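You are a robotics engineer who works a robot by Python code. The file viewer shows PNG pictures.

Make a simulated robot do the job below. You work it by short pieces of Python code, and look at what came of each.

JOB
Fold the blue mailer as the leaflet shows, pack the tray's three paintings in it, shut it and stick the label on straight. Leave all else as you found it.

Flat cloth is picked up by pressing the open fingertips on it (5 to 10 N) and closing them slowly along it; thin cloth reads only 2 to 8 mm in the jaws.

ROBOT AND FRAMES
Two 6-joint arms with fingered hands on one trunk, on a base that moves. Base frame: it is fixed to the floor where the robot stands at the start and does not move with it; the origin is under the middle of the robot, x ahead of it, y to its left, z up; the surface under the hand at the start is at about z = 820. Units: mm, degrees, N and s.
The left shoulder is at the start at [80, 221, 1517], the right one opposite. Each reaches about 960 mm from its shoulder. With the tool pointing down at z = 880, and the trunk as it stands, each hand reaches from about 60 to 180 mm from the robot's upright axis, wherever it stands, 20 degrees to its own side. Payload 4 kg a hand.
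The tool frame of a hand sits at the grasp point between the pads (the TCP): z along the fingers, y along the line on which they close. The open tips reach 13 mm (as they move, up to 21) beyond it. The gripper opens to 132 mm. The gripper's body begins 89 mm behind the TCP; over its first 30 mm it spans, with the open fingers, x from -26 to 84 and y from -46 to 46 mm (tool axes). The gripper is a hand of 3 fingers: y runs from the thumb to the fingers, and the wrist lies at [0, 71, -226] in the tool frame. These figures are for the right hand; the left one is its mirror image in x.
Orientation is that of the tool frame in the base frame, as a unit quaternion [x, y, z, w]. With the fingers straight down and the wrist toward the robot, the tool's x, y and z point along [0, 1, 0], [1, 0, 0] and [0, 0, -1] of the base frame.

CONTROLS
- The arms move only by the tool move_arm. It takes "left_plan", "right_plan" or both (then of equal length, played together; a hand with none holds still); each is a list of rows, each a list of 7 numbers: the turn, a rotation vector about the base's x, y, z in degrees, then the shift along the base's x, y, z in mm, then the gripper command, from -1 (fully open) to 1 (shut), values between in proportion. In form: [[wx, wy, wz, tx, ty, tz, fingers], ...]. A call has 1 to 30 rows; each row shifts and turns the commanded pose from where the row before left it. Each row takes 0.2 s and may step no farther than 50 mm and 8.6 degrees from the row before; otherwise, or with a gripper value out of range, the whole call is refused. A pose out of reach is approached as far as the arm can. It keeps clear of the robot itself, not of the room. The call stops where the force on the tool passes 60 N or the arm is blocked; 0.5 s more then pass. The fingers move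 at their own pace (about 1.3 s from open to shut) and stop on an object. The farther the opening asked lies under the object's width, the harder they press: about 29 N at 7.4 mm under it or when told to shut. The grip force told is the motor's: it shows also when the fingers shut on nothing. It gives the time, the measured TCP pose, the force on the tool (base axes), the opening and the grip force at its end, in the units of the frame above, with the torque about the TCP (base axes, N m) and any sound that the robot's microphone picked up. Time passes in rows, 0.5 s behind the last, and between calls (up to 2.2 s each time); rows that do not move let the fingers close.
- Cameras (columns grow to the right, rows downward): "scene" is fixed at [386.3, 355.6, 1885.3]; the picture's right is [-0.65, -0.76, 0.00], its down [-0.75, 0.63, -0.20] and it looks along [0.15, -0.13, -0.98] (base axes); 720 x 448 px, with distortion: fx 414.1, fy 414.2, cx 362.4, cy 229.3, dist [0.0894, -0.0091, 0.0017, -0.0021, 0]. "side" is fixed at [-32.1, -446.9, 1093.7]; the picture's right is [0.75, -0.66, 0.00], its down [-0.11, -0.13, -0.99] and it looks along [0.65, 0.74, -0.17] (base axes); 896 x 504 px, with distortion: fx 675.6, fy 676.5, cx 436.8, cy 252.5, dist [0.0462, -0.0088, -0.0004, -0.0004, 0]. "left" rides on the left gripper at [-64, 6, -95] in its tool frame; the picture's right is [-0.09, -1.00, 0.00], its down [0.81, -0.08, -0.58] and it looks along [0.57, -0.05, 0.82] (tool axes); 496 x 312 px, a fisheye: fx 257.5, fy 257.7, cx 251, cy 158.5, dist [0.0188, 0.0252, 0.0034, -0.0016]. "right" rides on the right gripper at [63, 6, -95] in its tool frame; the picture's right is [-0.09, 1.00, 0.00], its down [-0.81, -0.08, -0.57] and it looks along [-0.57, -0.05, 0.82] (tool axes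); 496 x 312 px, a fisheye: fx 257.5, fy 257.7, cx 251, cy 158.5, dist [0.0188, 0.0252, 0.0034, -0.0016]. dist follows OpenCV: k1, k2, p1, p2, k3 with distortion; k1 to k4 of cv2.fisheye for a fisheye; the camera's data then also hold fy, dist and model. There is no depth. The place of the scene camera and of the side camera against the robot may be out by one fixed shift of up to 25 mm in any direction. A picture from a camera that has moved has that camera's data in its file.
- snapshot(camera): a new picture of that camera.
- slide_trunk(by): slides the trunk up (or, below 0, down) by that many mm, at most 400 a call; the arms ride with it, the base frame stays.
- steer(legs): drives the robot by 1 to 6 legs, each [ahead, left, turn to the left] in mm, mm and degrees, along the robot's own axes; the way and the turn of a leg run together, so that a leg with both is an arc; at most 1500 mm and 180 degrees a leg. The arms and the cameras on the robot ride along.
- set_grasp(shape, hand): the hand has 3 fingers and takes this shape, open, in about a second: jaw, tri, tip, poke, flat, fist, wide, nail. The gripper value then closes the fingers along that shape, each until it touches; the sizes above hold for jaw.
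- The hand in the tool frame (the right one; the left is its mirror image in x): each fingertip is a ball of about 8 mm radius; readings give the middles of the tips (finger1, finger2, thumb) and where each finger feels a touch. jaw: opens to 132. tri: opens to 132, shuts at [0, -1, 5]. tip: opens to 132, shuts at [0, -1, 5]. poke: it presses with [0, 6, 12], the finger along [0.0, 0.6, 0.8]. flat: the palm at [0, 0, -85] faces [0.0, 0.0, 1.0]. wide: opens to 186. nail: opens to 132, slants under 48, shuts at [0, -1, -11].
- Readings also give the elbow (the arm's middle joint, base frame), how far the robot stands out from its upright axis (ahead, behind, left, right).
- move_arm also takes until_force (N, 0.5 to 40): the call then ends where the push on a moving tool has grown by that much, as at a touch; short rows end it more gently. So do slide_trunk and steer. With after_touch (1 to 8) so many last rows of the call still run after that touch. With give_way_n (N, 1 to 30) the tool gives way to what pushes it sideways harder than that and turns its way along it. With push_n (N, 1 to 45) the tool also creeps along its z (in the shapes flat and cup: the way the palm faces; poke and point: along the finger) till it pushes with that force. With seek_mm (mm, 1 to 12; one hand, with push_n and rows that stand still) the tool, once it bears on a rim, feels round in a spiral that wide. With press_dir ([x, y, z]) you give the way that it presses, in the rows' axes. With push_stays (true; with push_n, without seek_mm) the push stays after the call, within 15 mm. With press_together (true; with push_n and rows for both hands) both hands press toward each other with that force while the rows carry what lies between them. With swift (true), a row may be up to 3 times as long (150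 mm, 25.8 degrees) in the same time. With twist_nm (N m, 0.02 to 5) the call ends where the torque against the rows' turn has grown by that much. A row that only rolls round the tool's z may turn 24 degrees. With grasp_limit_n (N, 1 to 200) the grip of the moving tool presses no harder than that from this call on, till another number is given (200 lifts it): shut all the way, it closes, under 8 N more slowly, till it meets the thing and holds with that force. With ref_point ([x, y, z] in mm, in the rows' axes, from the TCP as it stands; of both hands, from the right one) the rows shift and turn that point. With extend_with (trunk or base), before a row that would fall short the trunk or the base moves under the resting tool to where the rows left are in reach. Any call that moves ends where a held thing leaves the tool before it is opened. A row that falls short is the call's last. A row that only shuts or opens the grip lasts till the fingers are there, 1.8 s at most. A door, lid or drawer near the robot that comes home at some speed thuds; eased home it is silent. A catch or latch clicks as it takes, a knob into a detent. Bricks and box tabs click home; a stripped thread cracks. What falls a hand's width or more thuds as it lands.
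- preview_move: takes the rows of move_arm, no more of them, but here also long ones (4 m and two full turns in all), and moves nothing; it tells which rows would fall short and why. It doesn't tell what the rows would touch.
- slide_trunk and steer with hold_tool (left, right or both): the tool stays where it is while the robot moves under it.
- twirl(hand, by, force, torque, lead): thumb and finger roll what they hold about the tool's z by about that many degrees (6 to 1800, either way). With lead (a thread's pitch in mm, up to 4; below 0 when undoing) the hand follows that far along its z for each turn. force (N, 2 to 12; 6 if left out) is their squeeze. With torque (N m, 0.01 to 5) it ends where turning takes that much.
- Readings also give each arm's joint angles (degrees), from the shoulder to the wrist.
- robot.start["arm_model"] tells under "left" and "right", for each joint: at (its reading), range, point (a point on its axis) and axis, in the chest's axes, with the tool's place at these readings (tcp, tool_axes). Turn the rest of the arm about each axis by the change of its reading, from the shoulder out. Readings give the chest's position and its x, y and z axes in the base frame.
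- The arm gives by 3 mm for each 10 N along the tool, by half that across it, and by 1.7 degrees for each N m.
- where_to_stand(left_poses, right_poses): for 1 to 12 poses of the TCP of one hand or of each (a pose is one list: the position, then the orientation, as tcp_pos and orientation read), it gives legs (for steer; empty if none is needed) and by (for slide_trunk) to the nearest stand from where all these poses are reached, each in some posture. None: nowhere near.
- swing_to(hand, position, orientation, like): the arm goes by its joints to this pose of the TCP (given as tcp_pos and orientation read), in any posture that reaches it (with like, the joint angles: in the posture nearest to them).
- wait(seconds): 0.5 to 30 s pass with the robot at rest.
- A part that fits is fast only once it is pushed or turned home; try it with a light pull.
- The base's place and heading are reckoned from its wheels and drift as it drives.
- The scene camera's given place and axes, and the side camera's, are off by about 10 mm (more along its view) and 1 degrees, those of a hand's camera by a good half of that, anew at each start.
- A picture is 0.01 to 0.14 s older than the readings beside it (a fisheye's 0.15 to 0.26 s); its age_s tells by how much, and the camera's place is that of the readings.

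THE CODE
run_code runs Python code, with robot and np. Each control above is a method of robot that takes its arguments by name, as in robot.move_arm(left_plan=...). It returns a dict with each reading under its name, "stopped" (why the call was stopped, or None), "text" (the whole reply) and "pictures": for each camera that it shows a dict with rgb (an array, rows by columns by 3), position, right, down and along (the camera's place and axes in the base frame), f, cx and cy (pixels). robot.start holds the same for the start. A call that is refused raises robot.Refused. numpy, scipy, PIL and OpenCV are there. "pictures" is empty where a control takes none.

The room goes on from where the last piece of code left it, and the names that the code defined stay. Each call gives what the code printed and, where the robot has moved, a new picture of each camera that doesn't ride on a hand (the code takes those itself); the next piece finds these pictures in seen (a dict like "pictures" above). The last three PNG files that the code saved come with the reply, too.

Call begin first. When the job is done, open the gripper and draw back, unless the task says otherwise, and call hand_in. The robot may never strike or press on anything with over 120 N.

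Request:
begin()

```text
The code runs in /workdir/runs/start0.
clock: 0.0
left_tcp_pos: [254.9, 741.2, 968.2]
left_orientation: [0.707, 0.707, -0.001, 0.0]
left_force: [-0.4, -0.8, 0.1]
left_wrist_torque: [0.02, 0.0, -0.02]
left_grip_width: 131.9
left_grasp_force: 0.1
left_shape: jaw
left_fingertips: [[-11.6, 73.8, 5.3], [12.2, 74.7, 5.4], [-0.3, -74.8, 3.6]]
left_joint angles: [65.0, 31.3, 0.0, 61.7, -37.7, -108.1, -72.2]
left_elbow: [176.6, 428.4, 1216.0]
right_tcp_pos: [559.8, 94.7, 969.4]
right_orientation: [0.707, 0.707, -0.002, 0.0]
right_force: [-0.4, 0.5, 0.1]
right_wrist_torque: [-0.01, 0.01, -0.01]
right_grip_width: 131.8
right_grasp_force: 0.1
right_shape: jaw
right_fingertips: [[11.0, 74.1, 4.3], [-12.2, 73.7, 4.3], [-0.1, -74.6, 4.0]]
right_joint angles: [-29.7, 46.6, 0.0, 34.7, 20.8, -115.7, 33.0]
right_elbow: [338.3, -74.1, 1289.4]
trunk travel left (down, up): [-769.0, 71.0]
robot x, y, heading: [0.8, 1.0, -0.2]
stands out: [697.0, 290.0, 790.0, 315.0]
chest position: [2.8, 3.3, 1517.5]
chest axes: [[1.0, 0.0, -0.0025], [0.0, 1.0, -0.0023], [0.0025, 0.0023, 1.0]]
at 0 s; pictures: scene, side
```

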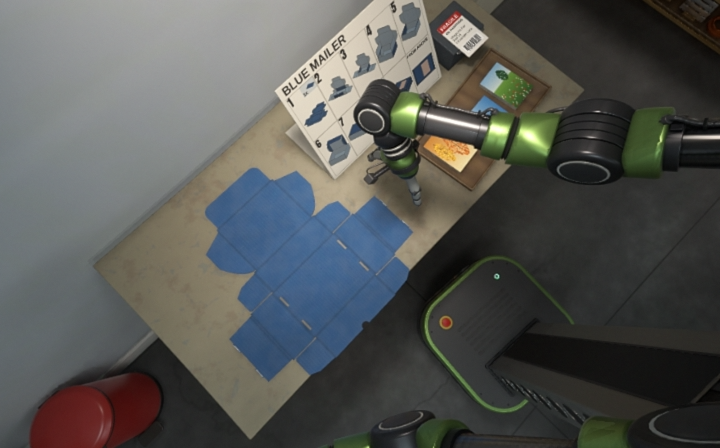

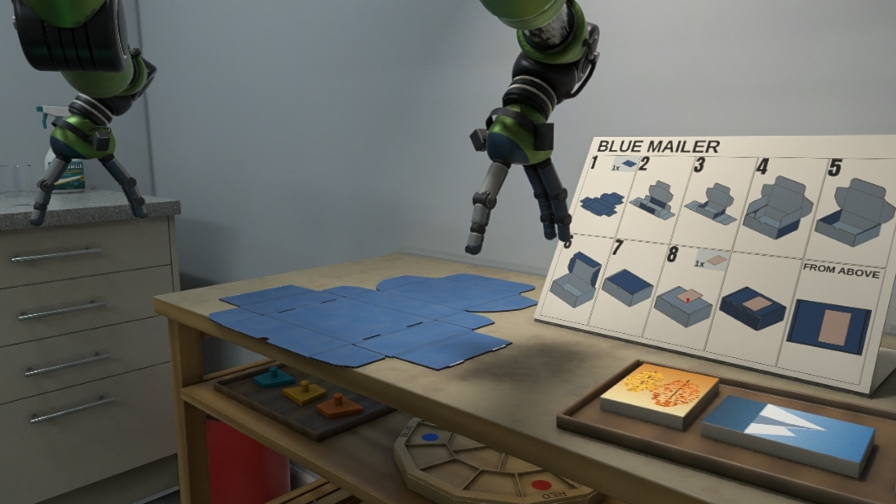

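```python
import numpy as np, cv2
from PIL import Image
print(robot.start.keys())
print(robot.start['arm_model'])
P={}
for c in ['scene','side','left','right']:
    r=robot.snapshot(camera=c)
    P[c]=r['pictures'][c]
    print({k:v for k,v in P[c].items() if k!='rgb'})
def save(img,name,s=1,box=None):
    if isinstance(img,dict): img=img['rgb']
    if box: img=img[box[1]:box[3],box[0]:box[2]]
    if s!=1: img=cv2.resize(img,None,fx=s,fy=s,interpolation=cv2.INTER_CUBIC)
    Image.fromarray(img).save(name)
save(P['side'],'a.png',3.5,(520,120,896,400))
save(P['left'],'l.png',2)
save(P['right'],'r.png',2)
```

```text
dict_keys(['stopped', 'text', 'clock', 'left_tcp_pos', 'left_orientation', 'left_force', 'left_wrist_torque', 'left_grip_width', 'left_grasp_force', 'left_shape', 'left_fingertips', 'left_joint angles', 'left_elbow', 'right_tcp_pos', 'right_orientation', 'right_force', 'right_wrist_torque', 'right_grip_width', 'right_grasp_force', 'right_shape', 'right_fingertips', 'right_joint angles', 'right_elbow', 'trunk travel left (down, up)', 'robot x, y, heading', 'stands out', 'chest position', 'chest axes', 'pictures', 'arm_model'])
{'left': {'at': [64.99, 31.34, 0.0, 61.66, -37.74, -108.08, -72.17], 'range': [[-107.0, 107.0], [-66.0, 124.0], [0.0, 0.0], [2.0, 147.0], [-164.0, 164.0], [-115.0, 115.0], [-172.0, 172.0]], 'point': [[75.9, 217.1, 104.4], [76.2, 217.4, 0.8], [101.2, 270.6, -95.1], [173.1, 424.2, -299.0], [220.2, 525.1, -330.8], [318.4, 735.5, -317.9], [273.6, 735.7, -371.7]], 'axis': [[-0.0025, -0.0023, 1.0], [0.9062, -0.4228, 0.0013], [0.0, 0.0, 0.0], [0.9062, -0.4228, 0.0013], [-0.4221, -0.9049, -0.0555], [0.7317, -0.3039, -0.6102], [0.6398, -0.0026, 0.7685]], 'slides': [False, False, False, False, False, False, False], 'tcp': [248.6, 736.3, -543.8], 'tool_axes':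 [[-0.0001, 1.0, 0.0035], [1.0, 0.0001, 0.0039], [0.0039, 0.0035, -1.0]]}, 'right': {'at': [-29.75, 46.6, 0.0, 34.68, 20.75, -115.73, 32.97], 'range': [[-107.0, 107.0], [-66.0, 124.0], [0.0, 0.0], [2.0, 147.0], [-164.0, 164.0], [-115.0, 115.0], [-172.0, 172.0]], 'point': [[75.9, -224.5, 103.4], [76.2, -224.3, -0.2], [147.3, -183.6, -77.2], [335.9, -75.7, -229.3], [425.0, -24.7, -283.1], [624.7, 89.4, -317.5], [579.9, 89.6, -371.3]], 'axis': [[0.0025, 0.0023, -1.0], [0.4962, -0.8682, -0.0007], [0.0, 0.0, 0.0], [0.4962, -0.8682, -0.0007], [0.8586, 0.4908, -0.1483], [0.4182, -0.8377, -0.3511], [-0.6399, 0.0026, -0.7684]], 'slides': [False, False, False, False, False, False, False], 'tcp': [554.8, 90.2, -543.4], 'tool_axes': [[-0.0001, 1.0, 0.0034], [1.0, 0.0001, 0.0037], [0.0037, 0.0034, -1.0]]}}
{'position': array([ 386.3,  355.6, 1885.3]), 'right': array([-0.6468, -0.7626,  0.    ]), 'down': array([-0.7468,  0.6334, -0.203 ]), 'along': array([ 0.1548, -0.1313, -0.9792]), 'f': 414.1, 'cx': 362.4, 'cy': 229.3, 'fy': 414.2, 'dist': array([ 0.0894, -0.0091,  0.0017, -0.0021,  0.    ]), 'model': 'radial', 'age_s': 0.13}
{'position': array([ -32.1, -446.9, 1093.7]), 'right': array([ 0.7471, -0.6647,  0.    ]), 'down': array([-0.1138, -0.1279, -0.9852]), 'along': array([ 0.6549,  0.7361, -0.1712]), 'f': 675.6, 'cx': 436.8, 'cy': 252.5, 'fy': 676.5, 'dist': array([ 0.0462, -0.0088, -0.0004, -0.0004,  0.    ]), 'model': 'radial', 'age_s': 0.112}
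{'position': array([ 260.1,  677.8, 1063.4]), 'right': array([-0.9958, -0.0912,  0.0015]), 'down': array([-0.0739,  0.8164,  0.5727]), 'along': array([-0.0535,  0.5703, -0.8197]), 'f': 257.5, 'cx': 251.0, 'cy': 158.5, 'fy': 257.7, 'dist': array([ 0.0188,  0.0252,  0.0034, -0.0016]), 'model': 'fisheye', 'age_s': 0.155}
{'position': array([ 566.4,  158.1, 1063.8]), 'right': array([ 9.956e-01, -9.350e-02,  5.000e-04]), 'down': array([-0.0768, -0.8144,  0.5751]), 'along': array([-0.0534, -0.5727, -0.818 ]), 'f': 257.5, 'cx': 251.0, 'cy': 158.5, 'fy': 257.7, 'dist': array([ 0.0188,  0.0252,  0.0034, -0.0016]), 'model': 'fisheye', 'age_s': 0.167}
at 0 s; pictures: a.png, l.png, r.png
```

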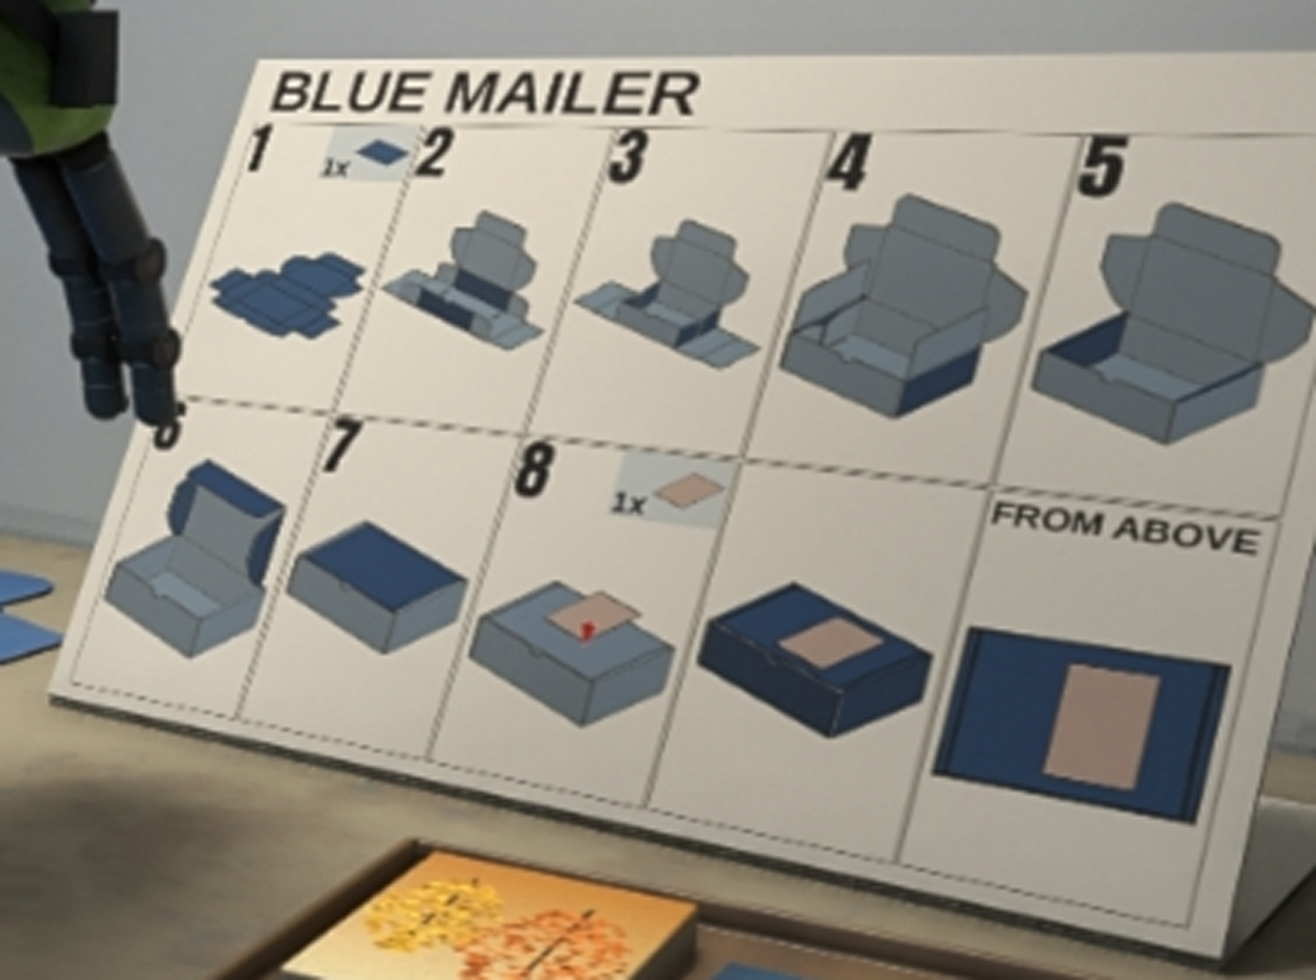

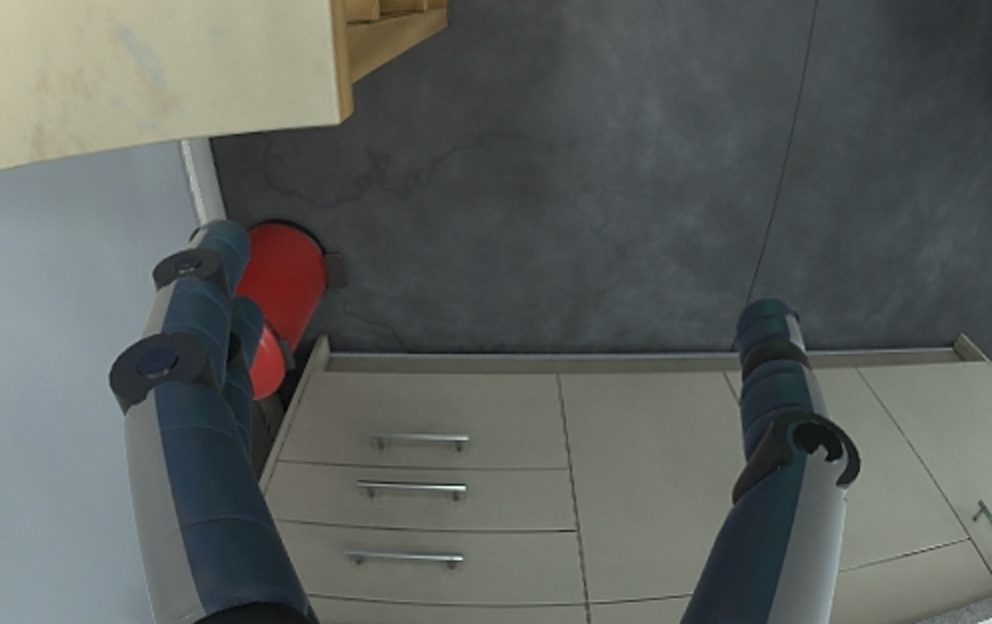

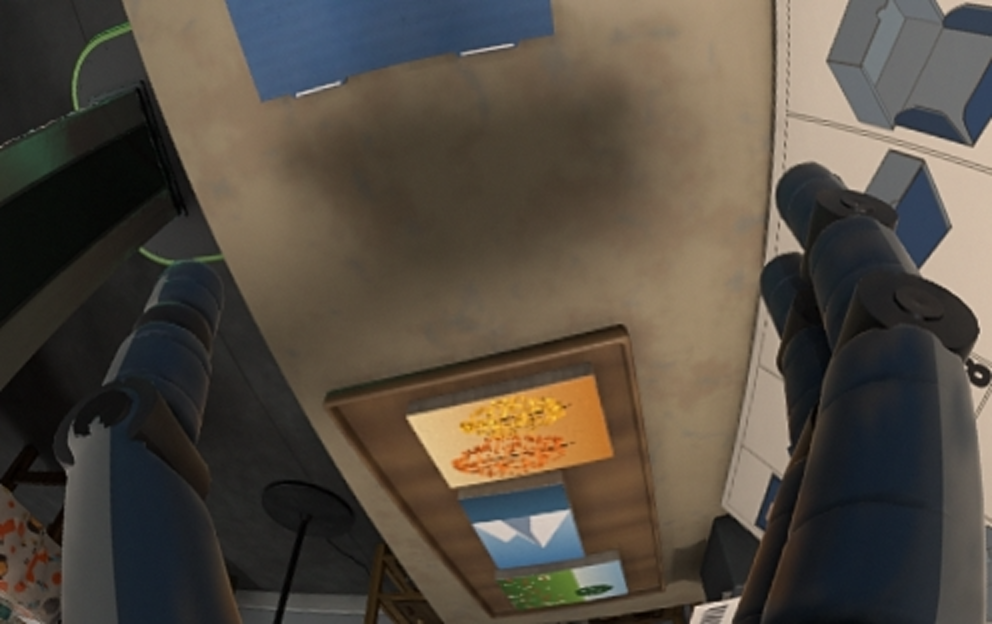

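```python
from scipy.spatial.transform import Rotation as Rot
def camR(p): 
    R=np.array([p['right'],p['down'],p['along']],float)
    U,S,Vt=np.linalg.svd(R); return U@Vt
def Kof(p): return np.array([[p['f'],0,p['cx']],[0,p['fy'],p['cy']],[0,0,1.]])
def proj(p,X):
    X=np.atleast_2d(np.array(X,float)); Y=(X-p['position'])@camR(p).T
    d=p['dist']
    if p['model']=='fisheye':
        r=np.hypot(Y[:,0],Y[:,1])+1e-9; th=np.arctan2(r,Y[:,2])
        td=th*(1+d[0]*th**2+d[1]*th**4+d[2]*th**6+d[3]*th**8)
        x=Y[:,0]/r*td;y=Y[:,1]/r*td
        bad=th>1.5
    else:
        x0=Y[:,0]/Y[:,2];y0=Y[:,1]/Y[:,2];r2=x0**2+y0**2
        k=1+d[0]*r2+d[1]*r2**2+d[4]*r2**3
        x=x0*k+2*d[2]*x0*y0+d[3]*(r2+2*x0**2);y=y0*k+d[2]*(r2+2*y0**2)+2*d[3]*x0*y0
        bad=(Y[:,2]<=0)|(r2>2.5)
    o=np.stack([p['f']*x+p['cx'],p['fy']*y+p['cy']],1); o[bad]=-1000
    return o
def ray(p,uv):
    uv=np.array(uv,float).reshape(-1,1,2)
    if p['model']=='fisheye':
        x=(uv[:,0,0]-p['cx'])/p['f'];y=(uv[:,0,1]-p['cy'])/p['fy'];td=np.hypot(x,y)+1e-9;th=td.copy();d=p['dist']
        for i in range(30): th=td/(1+d[0]*th**2+d[1]*th**4+d[2]*th**6+d[3]*th**8)
        v=np.stack([x/td*np.sin(th),y/td*np.sin(th),np.cos(th)],1)
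    else:
        n=cv2.undistortPoints(uv,Kof(p),np.array(p['dist'],float))[:,0]
        v=np.c_[n,np.ones(len(n))]; v/=np.linalg.norm(v,axis=1)[:,None]
    return v@camR(p)
def onz(p,uv,z):
    v=ray(p,uv); t=(z-p['position'][2])/v[:,2]
    return np.array(p['position'])+v*t[:,None]
def tri(ps,uvs):
    A=np.zeros((3,3));b=np.zeros(3);L=[]
    for p,uv in zip(ps,uvs):
        v=ray(p,uv)[0];M=np.eye(3)-np.outer(v,v);A+=M;b+=M@p['position'];L.append((M,p['position']))
    X=np.linalg.solve(A,b)
    return X,[round(float(np.linalg.norm(M@(X-o))),1) for M,o in L]
def top(p,z,x0,x1,y0,y1,s=2,grid=50,name=None):
    # up = +x, right = -y
    H=int((x1-x0)*s);W=int((y1-y0)*s)
    xx=x1-(np.arange(H))/s; yy=y1-(np.arange(W))/s
    X=np.stack(np.broadcast_arrays(xx[:,None],yy[None,:],z),-1).reshape(-1,3)
    uv=proj(p,X).reshape(H,W,2).astype(np.float32)
    im=cv2.remap(p['rgb'],uv[...,0],uv[...,1],cv2.INTER_CUBIC)
    if grid:
        ov=im.copy()
        for x in range(int(np.ceil(x0/grid)*grid),int(x1)+1,grid):
            r=int((x1-x)*s);cv2.line(ov,(0,r),(W,r),(255,255,0),1);cv2.putText(im,str(x),(2,r-2),0,0.45,(255,60,60),1);cv2.putText(ov,str(x),(2,r-2),0,0.45,(255,60,60),1)
        for y in range(int(np.ceil(y0/grid)*grid),int(y1)+1,grid):
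            c=int((y1-y)*s);cv2.line(ov,(c,0),(c,H),(255,255,0),1);cv2.putText(im,str(y),(c+2,12),0,0.45,(255,60,60),1);cv2.putText(ov,str(y),(c+2,12),0,0.45,(255,60,60),1)
        im=cv2.addWeighted(im,0.75,ov,0.25,0)
    if name: Image.fromarray(im).save(name)
    return im
np.set_printoptions(precision=1,suppress=True,linewidth=150)
top(P['scene'],820,250,950,-450,800,1.2,100,'a.png')
top(P['scene'],820,300,880,100,700,2,50,'b.png')
save(P['side'],'c.png',3,(180,240,580,400))
```

```text
at 0 s; pictures: a.png, b.png, c.png
```

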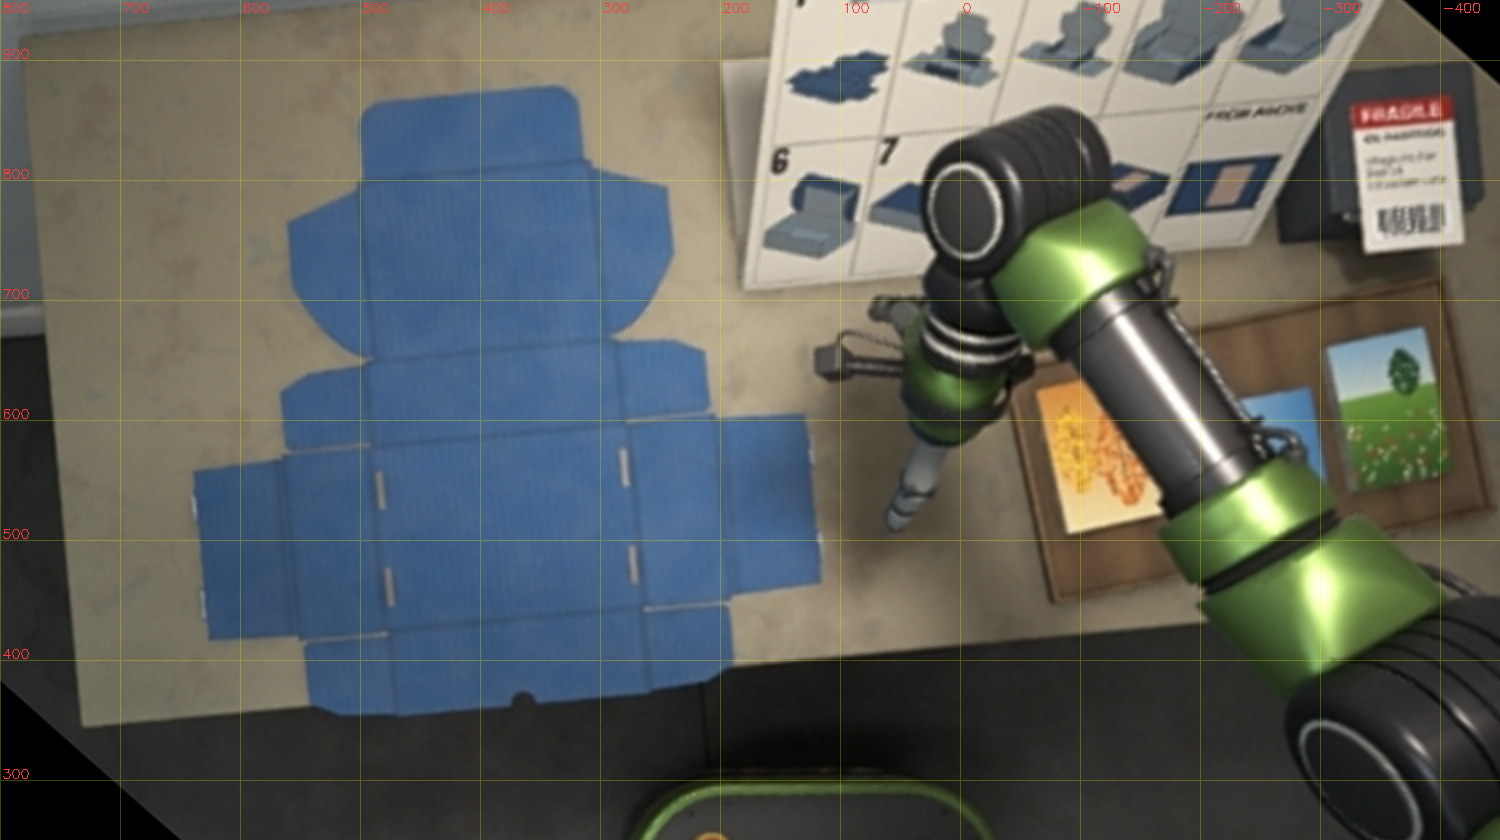

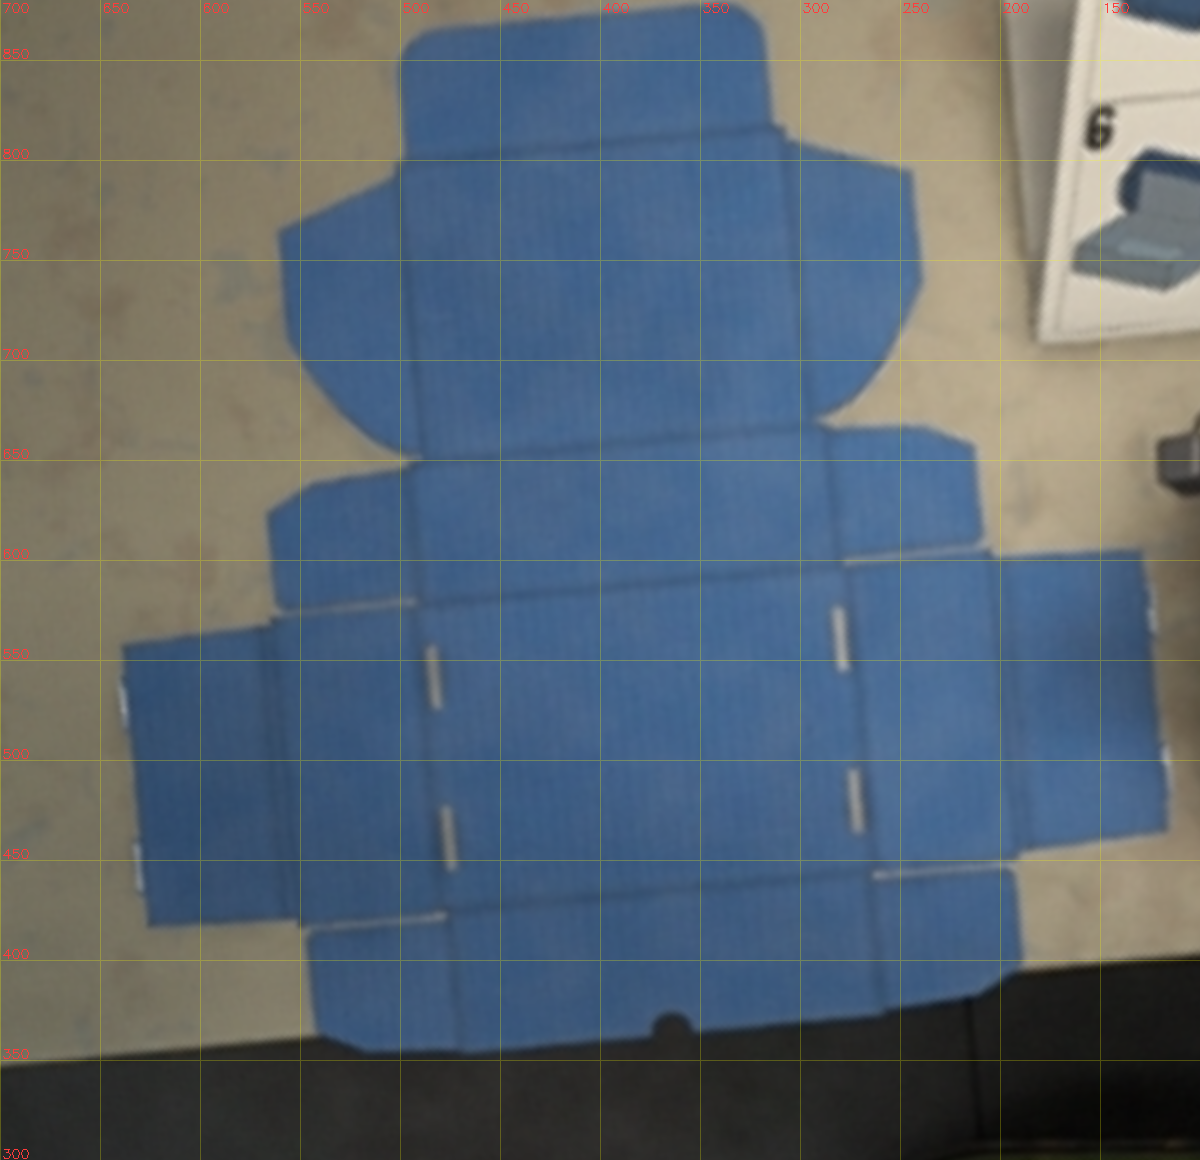

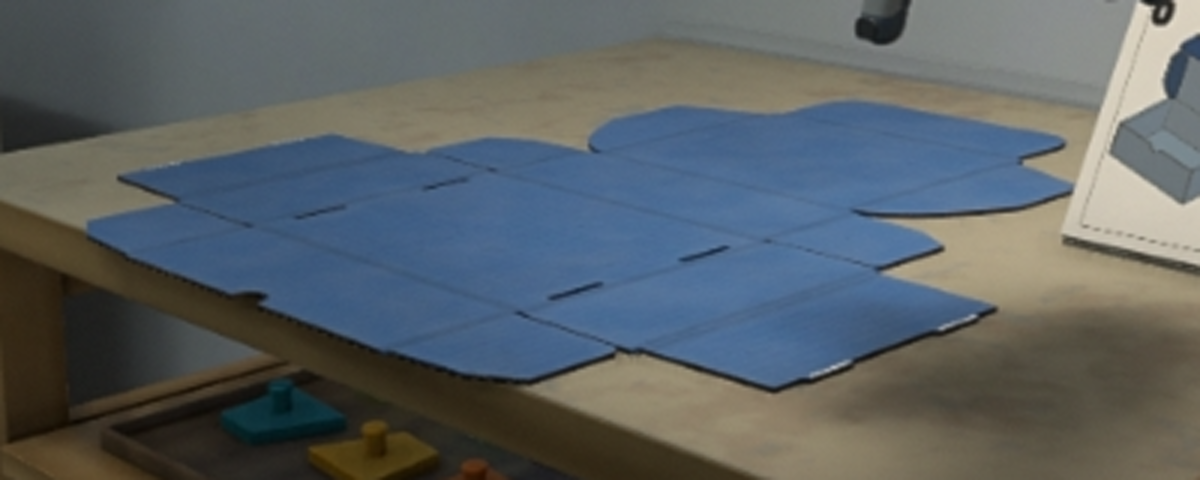

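```python
import time
AM=robot.start['arm_model']
S=robot.start
def upd(r):
    global S
    if 'left_tcp_pos' in r: S=r
    return r
def chest(st=None):
    st=st or S
    return np.array(st['chest position'],float),np.array(st['chest axes'],float).T
def fk_c(h,q,pts=False):
    m=AM[h];R=np.eye(3);t=np.zeros(3);PP=[]
    for i in range(7):
        a=np.array(m['axis'][i],float);p=np.array(m['point'][i],float)
        PP.append(R@p+t)
        if np.linalg.norm(a)<.5: continue
        Ri=Rot.from_rotvec(a/np.linalg.norm(a)*np.radians(q[i]-m['at'][i])).as_matrix()
        t=R@(p-Ri@p)+t;R=R@Ri
    T=R@np.array(m['tcp'])+t; RT=R@np.array(m['tool_axes']).T
    return (T,RT,PP) if pts else (T,RT)
for h in ['left','right']:
    c,C=chest()
    T,RT=fk_c(h,S[h+'_joint angles']);print(c+C@T,c+C.T@T,S[h+'_tcp_pos'])
    T,RT,PP=fk_c(h,[0]*7,True);print(np.array(PP),T,RT)
print(robot.start['text'][:1500])
help(robot.move_arm)
```

```text
[250.  738.  971.2] [252.7 740.5 975.8] [254.9, 741.2, 968.2]
[[  75.9  217.1  104.4]
 [  76.2  217.3    0.8]
 [  76.5  217.5 -111.7]
 [ 115.1  218.2 -374.1]
 [  77.5  218.5 -483.6]
 [  78.1  219.  -716.1]
 [  78.3  219.1 -786.1]] [ 169.5  219.5 -934.2] [[ 0.   0.8  0.6]
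 [ 1.  -0.   0. ]
 [ 0.   0.6 -0.8]]
[556.6  92.1 972.6] [559.3  94.6 975.8] [559.8, 94.7, 969.4]
[[  75.9 -224.5  103.4]
 [  76.2 -224.3   -0.2]
 [  76.4 -224.1 -112.6]
 [ 115.  -223.5 -375. ]
 [  77.3 -223.2 -484.6]
 [  78.  -222.7 -717.2]
 [  78.2 -222.5 -787.2]] [ 169.4 -222.2 -935.3] [[ 0.   0.8  0.6]
 [ 1.  -0.   0. ]
 [ 0.   0.6 -0.8]]
clock: 0.0
left_tcp_pos: [254.9, 741.2, 968.2]
left_orientation: [0.707, 0.707, -0.001, 0.0]
left_force: [-0.4, -0.8, 0.1]
left_wrist_torque: [0.02, 0.0, -0.02]
left_grip_width: 131.9
left_grasp_force: 0.1
left_shape: jaw
left_fingertips: [[-11.6, 73.8, 5.3], [12.2, 74.7, 5.4], [-0.3, -74.8, 3.6]]
left_joint angles: [65.0, 31.3, 0.0, 61.7, -37.7, -108.1, -72.2]
left_elbow: [176.6, 428.4, 1216.0]
right_tcp_pos: [559.8, 94.7, 969.4]
right_orientation: [0.707, 0.707, -0.002, 0.0]
right_force: [-0.4, 0.5, 0.1]
right_wrist_torque: [-0.01, 0.01, -0.01]
right_grip_width: 131.8
right_grasp_force: 0.1
right_shape: jaw
right_fingertips: [[11.0, 74.1, 4.3], [-12.2, 73.7, 4.3], [-0.1, -74.6, 4.0]]
right_joint angles: [-29.7, 46.6, 0.0, 34.7, 20.8, -115.7, 33.0]
right_elbow: [338.3, -74.1, 1289.4]
trunk travel left (down, up): [-769.0, 71.0]
robot x, y, heading: [0.8, 1.0, -0.2]
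stands out: [697.0, 290.0, 790.0, 315.0]
chest position: [2.8, 3.3, 1517.5]
chest axes: [[1.0, 0.0, -0.0025], [0.0, 1.0, -0.0023], [0.0025, 0.0023, 1.0]]
Help on function call in module __main__:

call(**given)
at 0 s; pictures: none, as the robot has not moved
```

```python
from scipy.optimize import least_squares
IDX=[0,1,3,4,5,6]
def ik(h,pos,R,q0=None,cpos=None,head=0):
    c,C=chest()
    if cpos is not None: c=np.array(cpos,float);C=Rot.from_euler('z',head,degrees=True).as_matrix()
    else: C=Rot.from_euler('z',S['robot x, y, heading'][2],degrees=True).as_matrix()
    c=c+np.array([2,0,-5.])
    pc=C.T@(np.array(pos,float)-c);Rc=C.T@R
    rg=np.array(AM[h]['range'])[IDX]
    q0=np.array(S[h+'_joint angles'] if q0 is None else q0,float)
    def f(x):
        q=np.zeros(7);q[IDX]=x
        T,RT=fk_c(h,q)
        return np.r_[T-pc,200*Rot.from_matrix(RT@Rc.T).as_rotvec()]
    r=least_squares(f,np.clip(q0[IDX],rg[:,0]+.1,rg[:,1]-.1),bounds=(rg[:,0],rg[:,1]),max_nfev=60)
    q=np.zeros(7);q[IDX]=r.x
    return q,float(np.linalg.norm(r.fun))
def ik_all(h,pos,R,**k):
    out=[]
    sg=1 if h=='left' else -1
    for q0 in [[0,30,0,70,0,-60,0],[0,30,0,70,90,-60,-90],[0,30,0,70,-90,-60,90],[0,30,0,70,90,60,-90],[0,30,0,70,-90,60,90],[0,30,0,70,0,-60,160],[0,30,0,70,0,-60,-160],[0,30,0,70,0,60,0],[0,30,0,70,90,-60,90],[0,30,0,70,-90,-60,-90],[0,30,0,70,150,60,0],[0,30,0,70,-150,60,0]]:
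        q,e=ik(h,pos,R,q0,**k)
        if e<1 and not any(np.abs(q-o).max()<3 for o in out): out.append(q)
    return out
def pose(h,st=None):
    st=st or S
    return np.array(st[h+'_tcp_pos'],float),Rot.from_quat(st[h+'_orientation']).as_matrix()
def Rzy(z,y):
    z=np.array(z,float);z/=np.linalg.norm(z);y=np.array(y,float);y=y-z*(y@z);y/=np.linalg.norm(y)
    return np.stack([np.cross(y,z),y,z],1)
def RZ(a): return Rot.from_euler('z',a,degrees=True).as_matrix()
def RV(ax,a): 
    ax=np.array(ax,float);return Rot.from_rotvec(ax/np.linalg.norm(ax)*np.radians(a)).as_matrix()
R0=Rzy([0,0,-1],[1,0,0])
for h,p in [('left',[510,400,830]),('right',[510,330,830])]:
  for a in range(0,360,45):
    print(h,a,[np.round(q) for q in ik_all(h,p,RZ(a)@R0)])
```

```text
left 0 [array([  20.,   30.,    0.,   40.,  -13., -108.,  -19.])]
left 45 [array([  26.,   30.,    0.,   39.,   13., -108.,   19.])]
left 90 [array([ 30.,  22.,   0.,  53.,  34., -97.,  57.]), array([  30.,   22.,    0.,   53., -146.,   97., -123.])]
left 135 [array([ 31.,  11.,   0.,  68.,  41., -73.,  94.]), array([  31.,   11.,    0.,   68., -139.,   73.,  -86.])]
left 180 [array([ 27.,   4.,   0.,  77.,  23., -47., 143.]), array([  27.,    4.,    0.,   77., -157.,   47.,  -37.])]
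left 225 [array([  19.,    4.,    0.,   77.,  -23.,  -47., -143.]), array([ 19.,   4.,   0.,  77., 157.,  47.,  37.])]
left 270 [array([ 14.,  11.,   0.,  68., -41., -73., -94.]), array([ 14.,  11.,   0.,  68., 139.,  73.,  86.])]
left 315 [array([ 15.,  22.,   0.,  54., -34., -97., -58.]), array([ 15.,  22.,   0.,  54., 146.,  97., 122.])]
right 0 []
right 45 []
right 90 []
right 135 []
right 180 []
right 225 []
right 270 []
right 315 []
at 0 s; pictures: none, as the robot has not moved
```

```python
G={'left':-1.,'right':-1.}
def rows_path(h,wps,step=40,astep=7.5,start=None):
    # wps: list of (pos,R,grip[,n]); returns rows
    p,R=start or pose(h);g=G[h];rows=[]
    for w in wps:
        p1=p if w[0] is None else np.array(w[0],float);R1=R if w[1] is None else w[1];g1=g if len(w)<3 or w[2] is None else w[2]
        rv=np.degrees(Rot.from_matrix(R1@R.T).as_rotvec());d=p1-p
        n=max(1,int(np.ceil(np.linalg.norm(d)/step-1e-6)),int(np.ceil(np.linalg.norm(rv)/astep-1e-6)))
        if len(w)>3: n=max(n,w[3])
        for i in range(n): rows.append([*(rv/n),*(d/n),g1])
        p,R,g=p1,R1,g1
    return [[float(x) for x in r] for r in rows]
def brief(r,hs=('left','right')):
    for h in hs:
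        p,R=pose(h,r)
        print(h,'p',p,'z',np.round(R[:,2],2).tolist(),'y',np.round(R[:,1],2).tolist(),'F',r[h+'_force'],'w',r[h+'_grip_width'],'gf',r[h+'_grasp_force'],'q',np.round(r[h+'_joint angles']).astype(int).tolist())
    if r.get('stopped'): print('STOPPED',r['stopped'])
    known=set(robot.start.keys())
    for k in r:
        if k not in known: print('  ',k,r[k])
def run(L=None,Rr=None,quiet=False,**kw):
    hs=[h for h,x in (('left',L),('right',Rr)) if x]
    n=max(len(L or []),len(Rr or []))
    if L: L=L+[[0]*6+[L[-1][6]]]*(n-len(L))
    if Rr: Rr=Rr+[[0]*6+[Rr[-1][6]]]*(n-len(Rr))
    for i in range(0,n,30):
        a={}
        if L: a['left_plan']=L[i:i+30]
        if Rr: a['right_plan']=Rr[i:i+30]
        r=upd(robot.move_arm(**a,**kw))
        if L: G['left']=a['left_plan'][-1][6]
        if Rr: G['right']=a['right_plan'][-1][6]
        if r['stopped']: break
    if not quiet: brief(r,hs)
    return r
def go(h,*wps,step=40,astep=7.5,quiet=False,**kw):
    rows=rows_path(h,wps,step,astep)
    return run(rows if h=='left' else None,rows if h=='right' else None,quiet=quiet,**kw)
def prev(h,*wps):
    rows=rows_path(h,wps,400,90)
    r=robot.preview_move(**{h+'_plan':rows});print(r['text']);return r
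def snap(c,name=None,s=2,box=None):
    p=robot.snapshot(camera=c)['pictures'][c];P[c]=p
    if name: save(p,name,s,box)
    return p
print(onz(P['scene'],[[422,320],[490,258],[250,438],[583,90],[93,265]],np.array([250,250,820,820,820])))
Rv=RV([0,1,0],-30)@RZ(90)@R0
print(Rv)
print(ik_all('right',[600,20,1030],Rv))
prev('right',([520,60,1050],RZ(45)@R0),([600,20,1030],Rv))
```

```text
[[ 226.1  191.4  250. ]
 [ 230.9 -173.3  250. ]
 [ 346.6  730.   820. ]
 [ 461.  -501.2  820. ]
 [ 919.5  782.1  820. ]]
[[-0.9  0.   0.5]
 [ 0.   1.   0. ]
 [-0.5  0.  -0.9]]
[array([ -37.7,   21.2,    0. ,   83. ,  -50.1, -104.4,  -54.7]), array([-37.7,  21.2,   0. ,  83. , 129.9, 104.5, 125.3])]
right hand would fall short: row 1, 2 (row 1: joint 5 at its end (1 is at the shoulder); short by 96.0 mm and 45.0 degrees; another posture of the arm reaches the last pose; with extend_with the robot looks for a place from which the rows are in reach)
right fingertips at the last pose, as now bent (base frame): [[590.0, 93.0, 1021.0], [611.0, 93.0, 1033.0], [600.0, -56.0, 1028.0]]
at 0 s; pictures: scene, side
```

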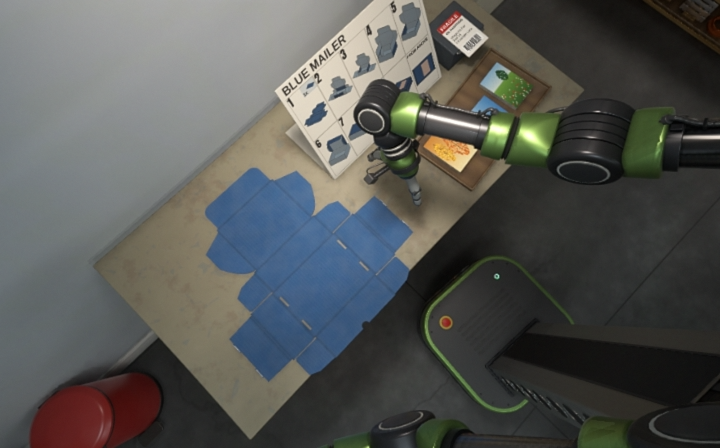

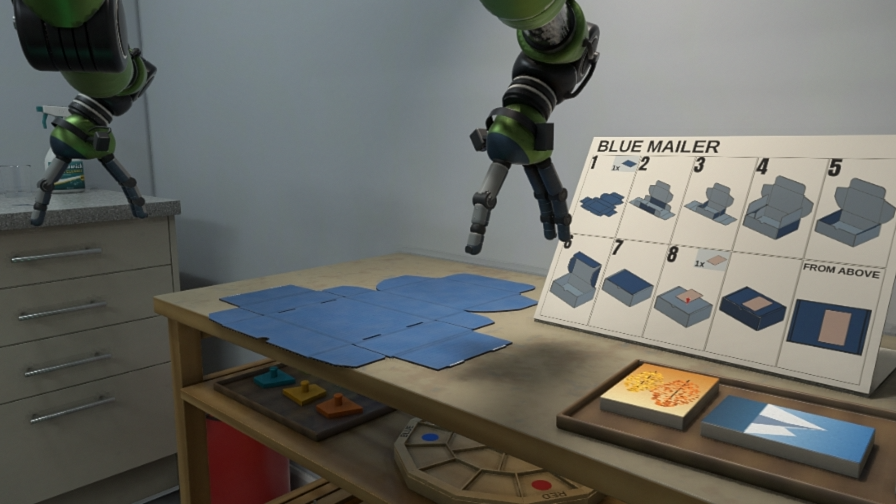

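```python
def check(h,*wps,start=None,q0=None,verbose=True,**k):
    p,R=start or pose(h);q=np.array(S[h+'_joint angles'] if q0 is None else q0,float)
    rows=rows_path(h,wps,40,10,start=(p,R));Q=[];E=[]
    for r in rows:
        p=p+np.array(r[3:6]);R=Rot.from_rotvec(np.radians(r[:3])).as_matrix()@R
        q,e=ik(h,p,R,q,**k);Q.append(q);E.append(e)
    Q=np.array(Q)
    if verbose: print(h,'maxerr %.1f at %d/%d'%(max(E),np.argmax(E),len(E)),'min',np.round(Q.min(0))[IDX],'max',np.round(Q.max(0))[IDX],'end',np.round(Q[-1])[IDX],'jump',np.round(np.abs(np.diff(Q,axis=0)).max()) if len(Q)>1 else 0)
    return max(E),Q
W=[([560,94,975],RV([0,1,0],-30)@R0),([580,60,1000],RV([0,1,0],-30)@RZ(45)@R0),([620,40,1000],Rv)]
e,Q=check('right',*W)
if e<1:
    go('right',*W)
    snap('right','r.png',3)
```

```text
right maxerr 6.2 at 8/14 min [ -38.   24.   47.  -49. -115.  -49.] max [ -32.   40.   75.   18. -100.   38.] end [ -38.   26.   71.  -49. -100.  -49.] jump 14.0
at 0 s; pictures: none, as the robot has not moved
```

```python
Rv=RV([0,1,0],-35)@RZ(90)@R0
W=[([560,94,975],RV([0,1,0],-38)@R0),([580,60,985],RV([0,1,0],-38)@RZ(45)@R0),([630,40,990],Rv)]
e,Q=check('right',*W)
if e<1:
    go('right',*W)
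    snap('right','r.png',3)
```

```text
right maxerr 4.9 at 0/14 min [ -40.   20.   51.  -51. -115.  -43.] max [-32.  38.  80.  17. -96.  39.] end [-38.  25.  69. -51. -96. -43.] jump 14.0
at 0 s; pictures: none, as the robot has not moved
```

```python
go('right',*W)
snap('right','r.png',3);
```

```text
right p [559.8  94.9 968.9] z [0.01, -0.0, -1.0] y [1.0, 0.0, 0.01] F [0.3, -0.7, -0.4] w 131.8 gf 0.0 q [-30, 46, 0, 36, 21, -116, 33]
   right hand out of reach, approached as far as the arm can row 1 (row 1: joint 5 at its end (1 is at the shoulder); short by 2.0 mm and 6.0 degrees)
   right joints allow a turn about the tool's z of [140.0, -200.0]
at 1 s; pictures: scene, side, r.png
```

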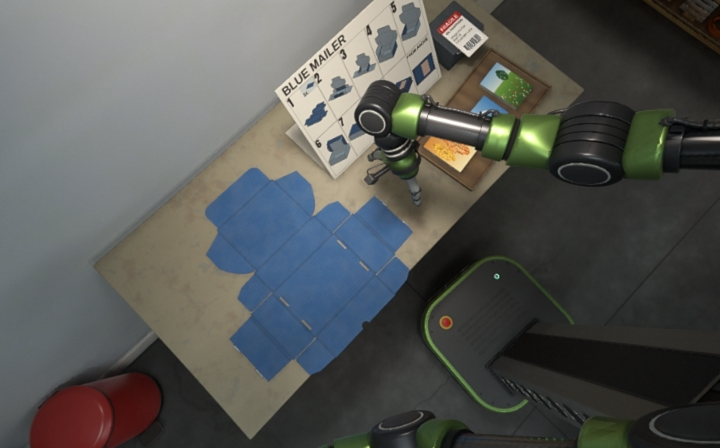

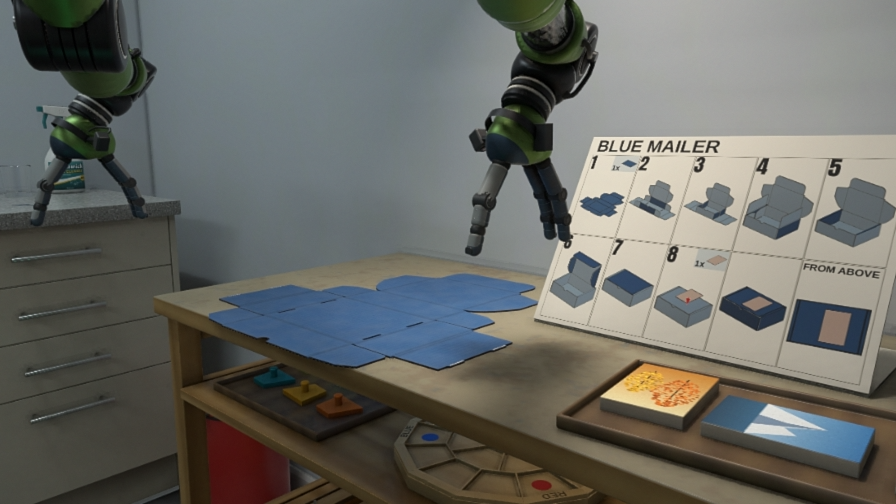

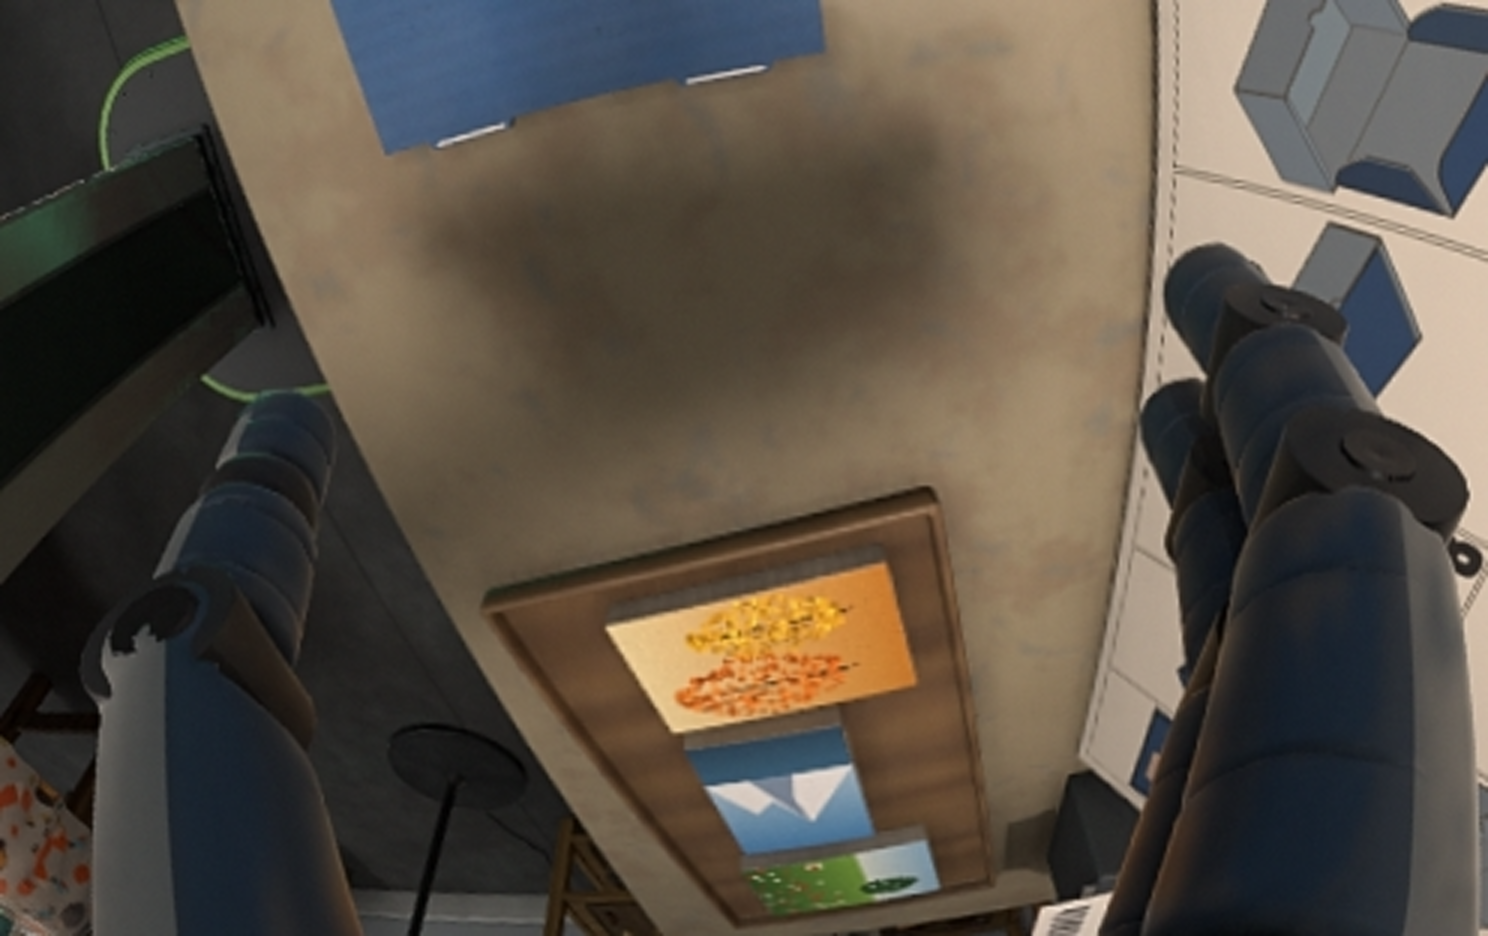

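```python
W=[([575,90,935],R0),([600,80,935],RV([0,1,0],-35)@R0),([600,60,960],RV([0,1,0],-35)@RZ(45)@R0),([630,40,990],Rv)]
e,Q=check('right',*W);print(Q[:,5])
if Q[:,5].min()>-114.9:
    go('right',*W)
    snap('right','r.png',3)
```

```text
right maxerr 9.4 at 0/15 min [ -39.   25.   12.  -51. -106.  -43.] max [-29.  55.  69.  18. -95.  34.] end [-38.  25.  69. -51. -96. -43.] jump 22.0
[-101.2 -105.8 -105.1 -101.1  -95.3  -98.7 -101.4 -103.5 -105.  -105.7 -105.2 -103.9 -101.9  -99.1  -95.6]
right p [568.8  92.4 949.4] z [0.01, -0.0, -1.0] y [1.0, 0.0, 0.01] F [0.1, 0.4, -0.3] w 131.8 gf 0.1 q [-29, 55, 0, 15, 19, -104, 28]
   right hand out of reach, approached as far as the arm can row 1 (row 1: the arm is stretched; short by 16.0 mm and 0.0 degrees)
   right joints allow a turn about the tool's z of [140.0, 0.0]
at 2 s; pictures: scene, side, r.png
```

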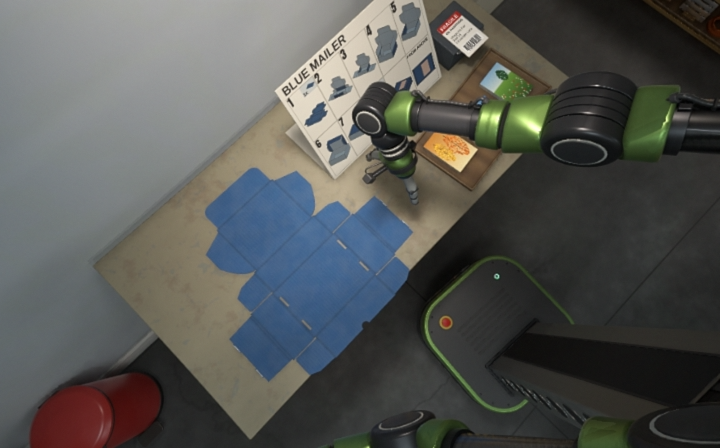

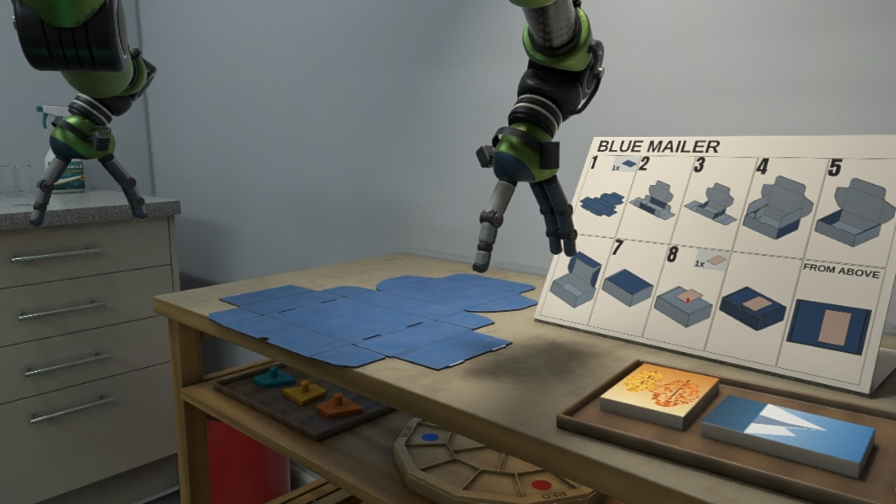

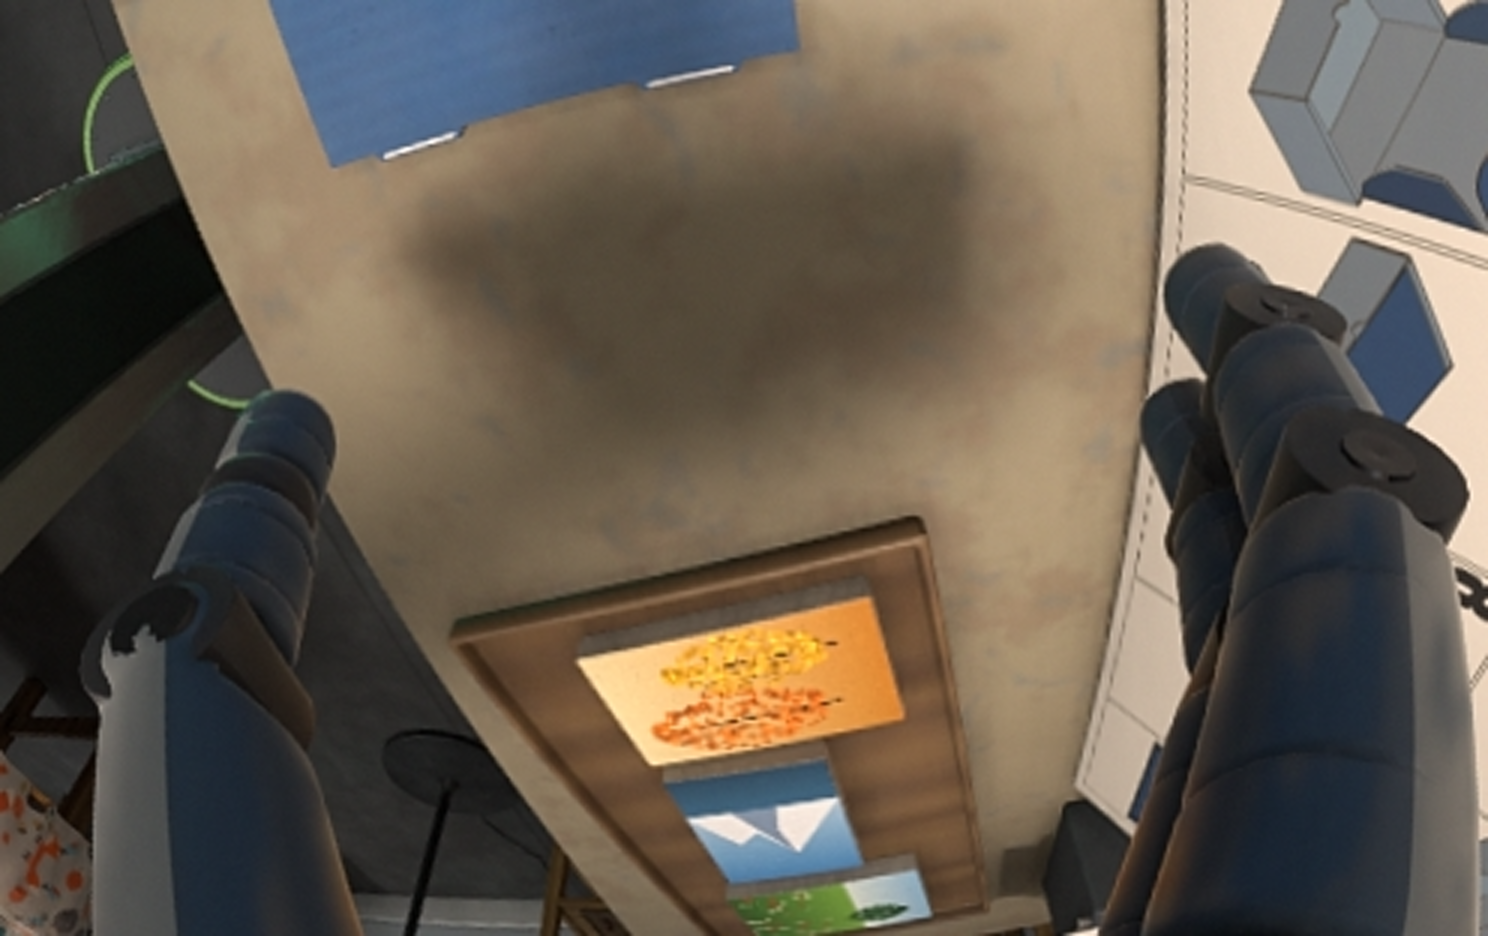

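```python
def gok(h,*wps,**kw):
    e,Q=check(h,*wps)
    if e>1: print('NOT RUN');return None
    return go(h,*wps,**kw)
W=[([580,80,935],RV([0,1,0],-15)@R0),([600,80,935],RV([0,1,0],-35)@R0),([600,60,960],RV([0,1,0],-35)@RZ(45)@R0),([630,40,990],Rv)]
if gok('right',*W): snap('right','r.png',3)
```

```text
right maxerr 0.0 at 1/14 min [ -39.   25.   38.  -51. -109.  -43.] max [-30.  43.  69.  16. -95.  34.] end [-38.  25.  69. -51. -96. -43.] jump 11.0
right p [630.7  39.4 989.7] z [0.57, -0.0, -0.82] y [0.0, 1.0, -0.0] F [0.4, 0.2, 0.1] w 131.8 gf 0.1 q [-38, 24, 0, 70, -51, -96, -44]
   right joints allow a turn about the tool's z of [230.0, -110.0]
at 7 s; pictures: scene, side, r.png
```

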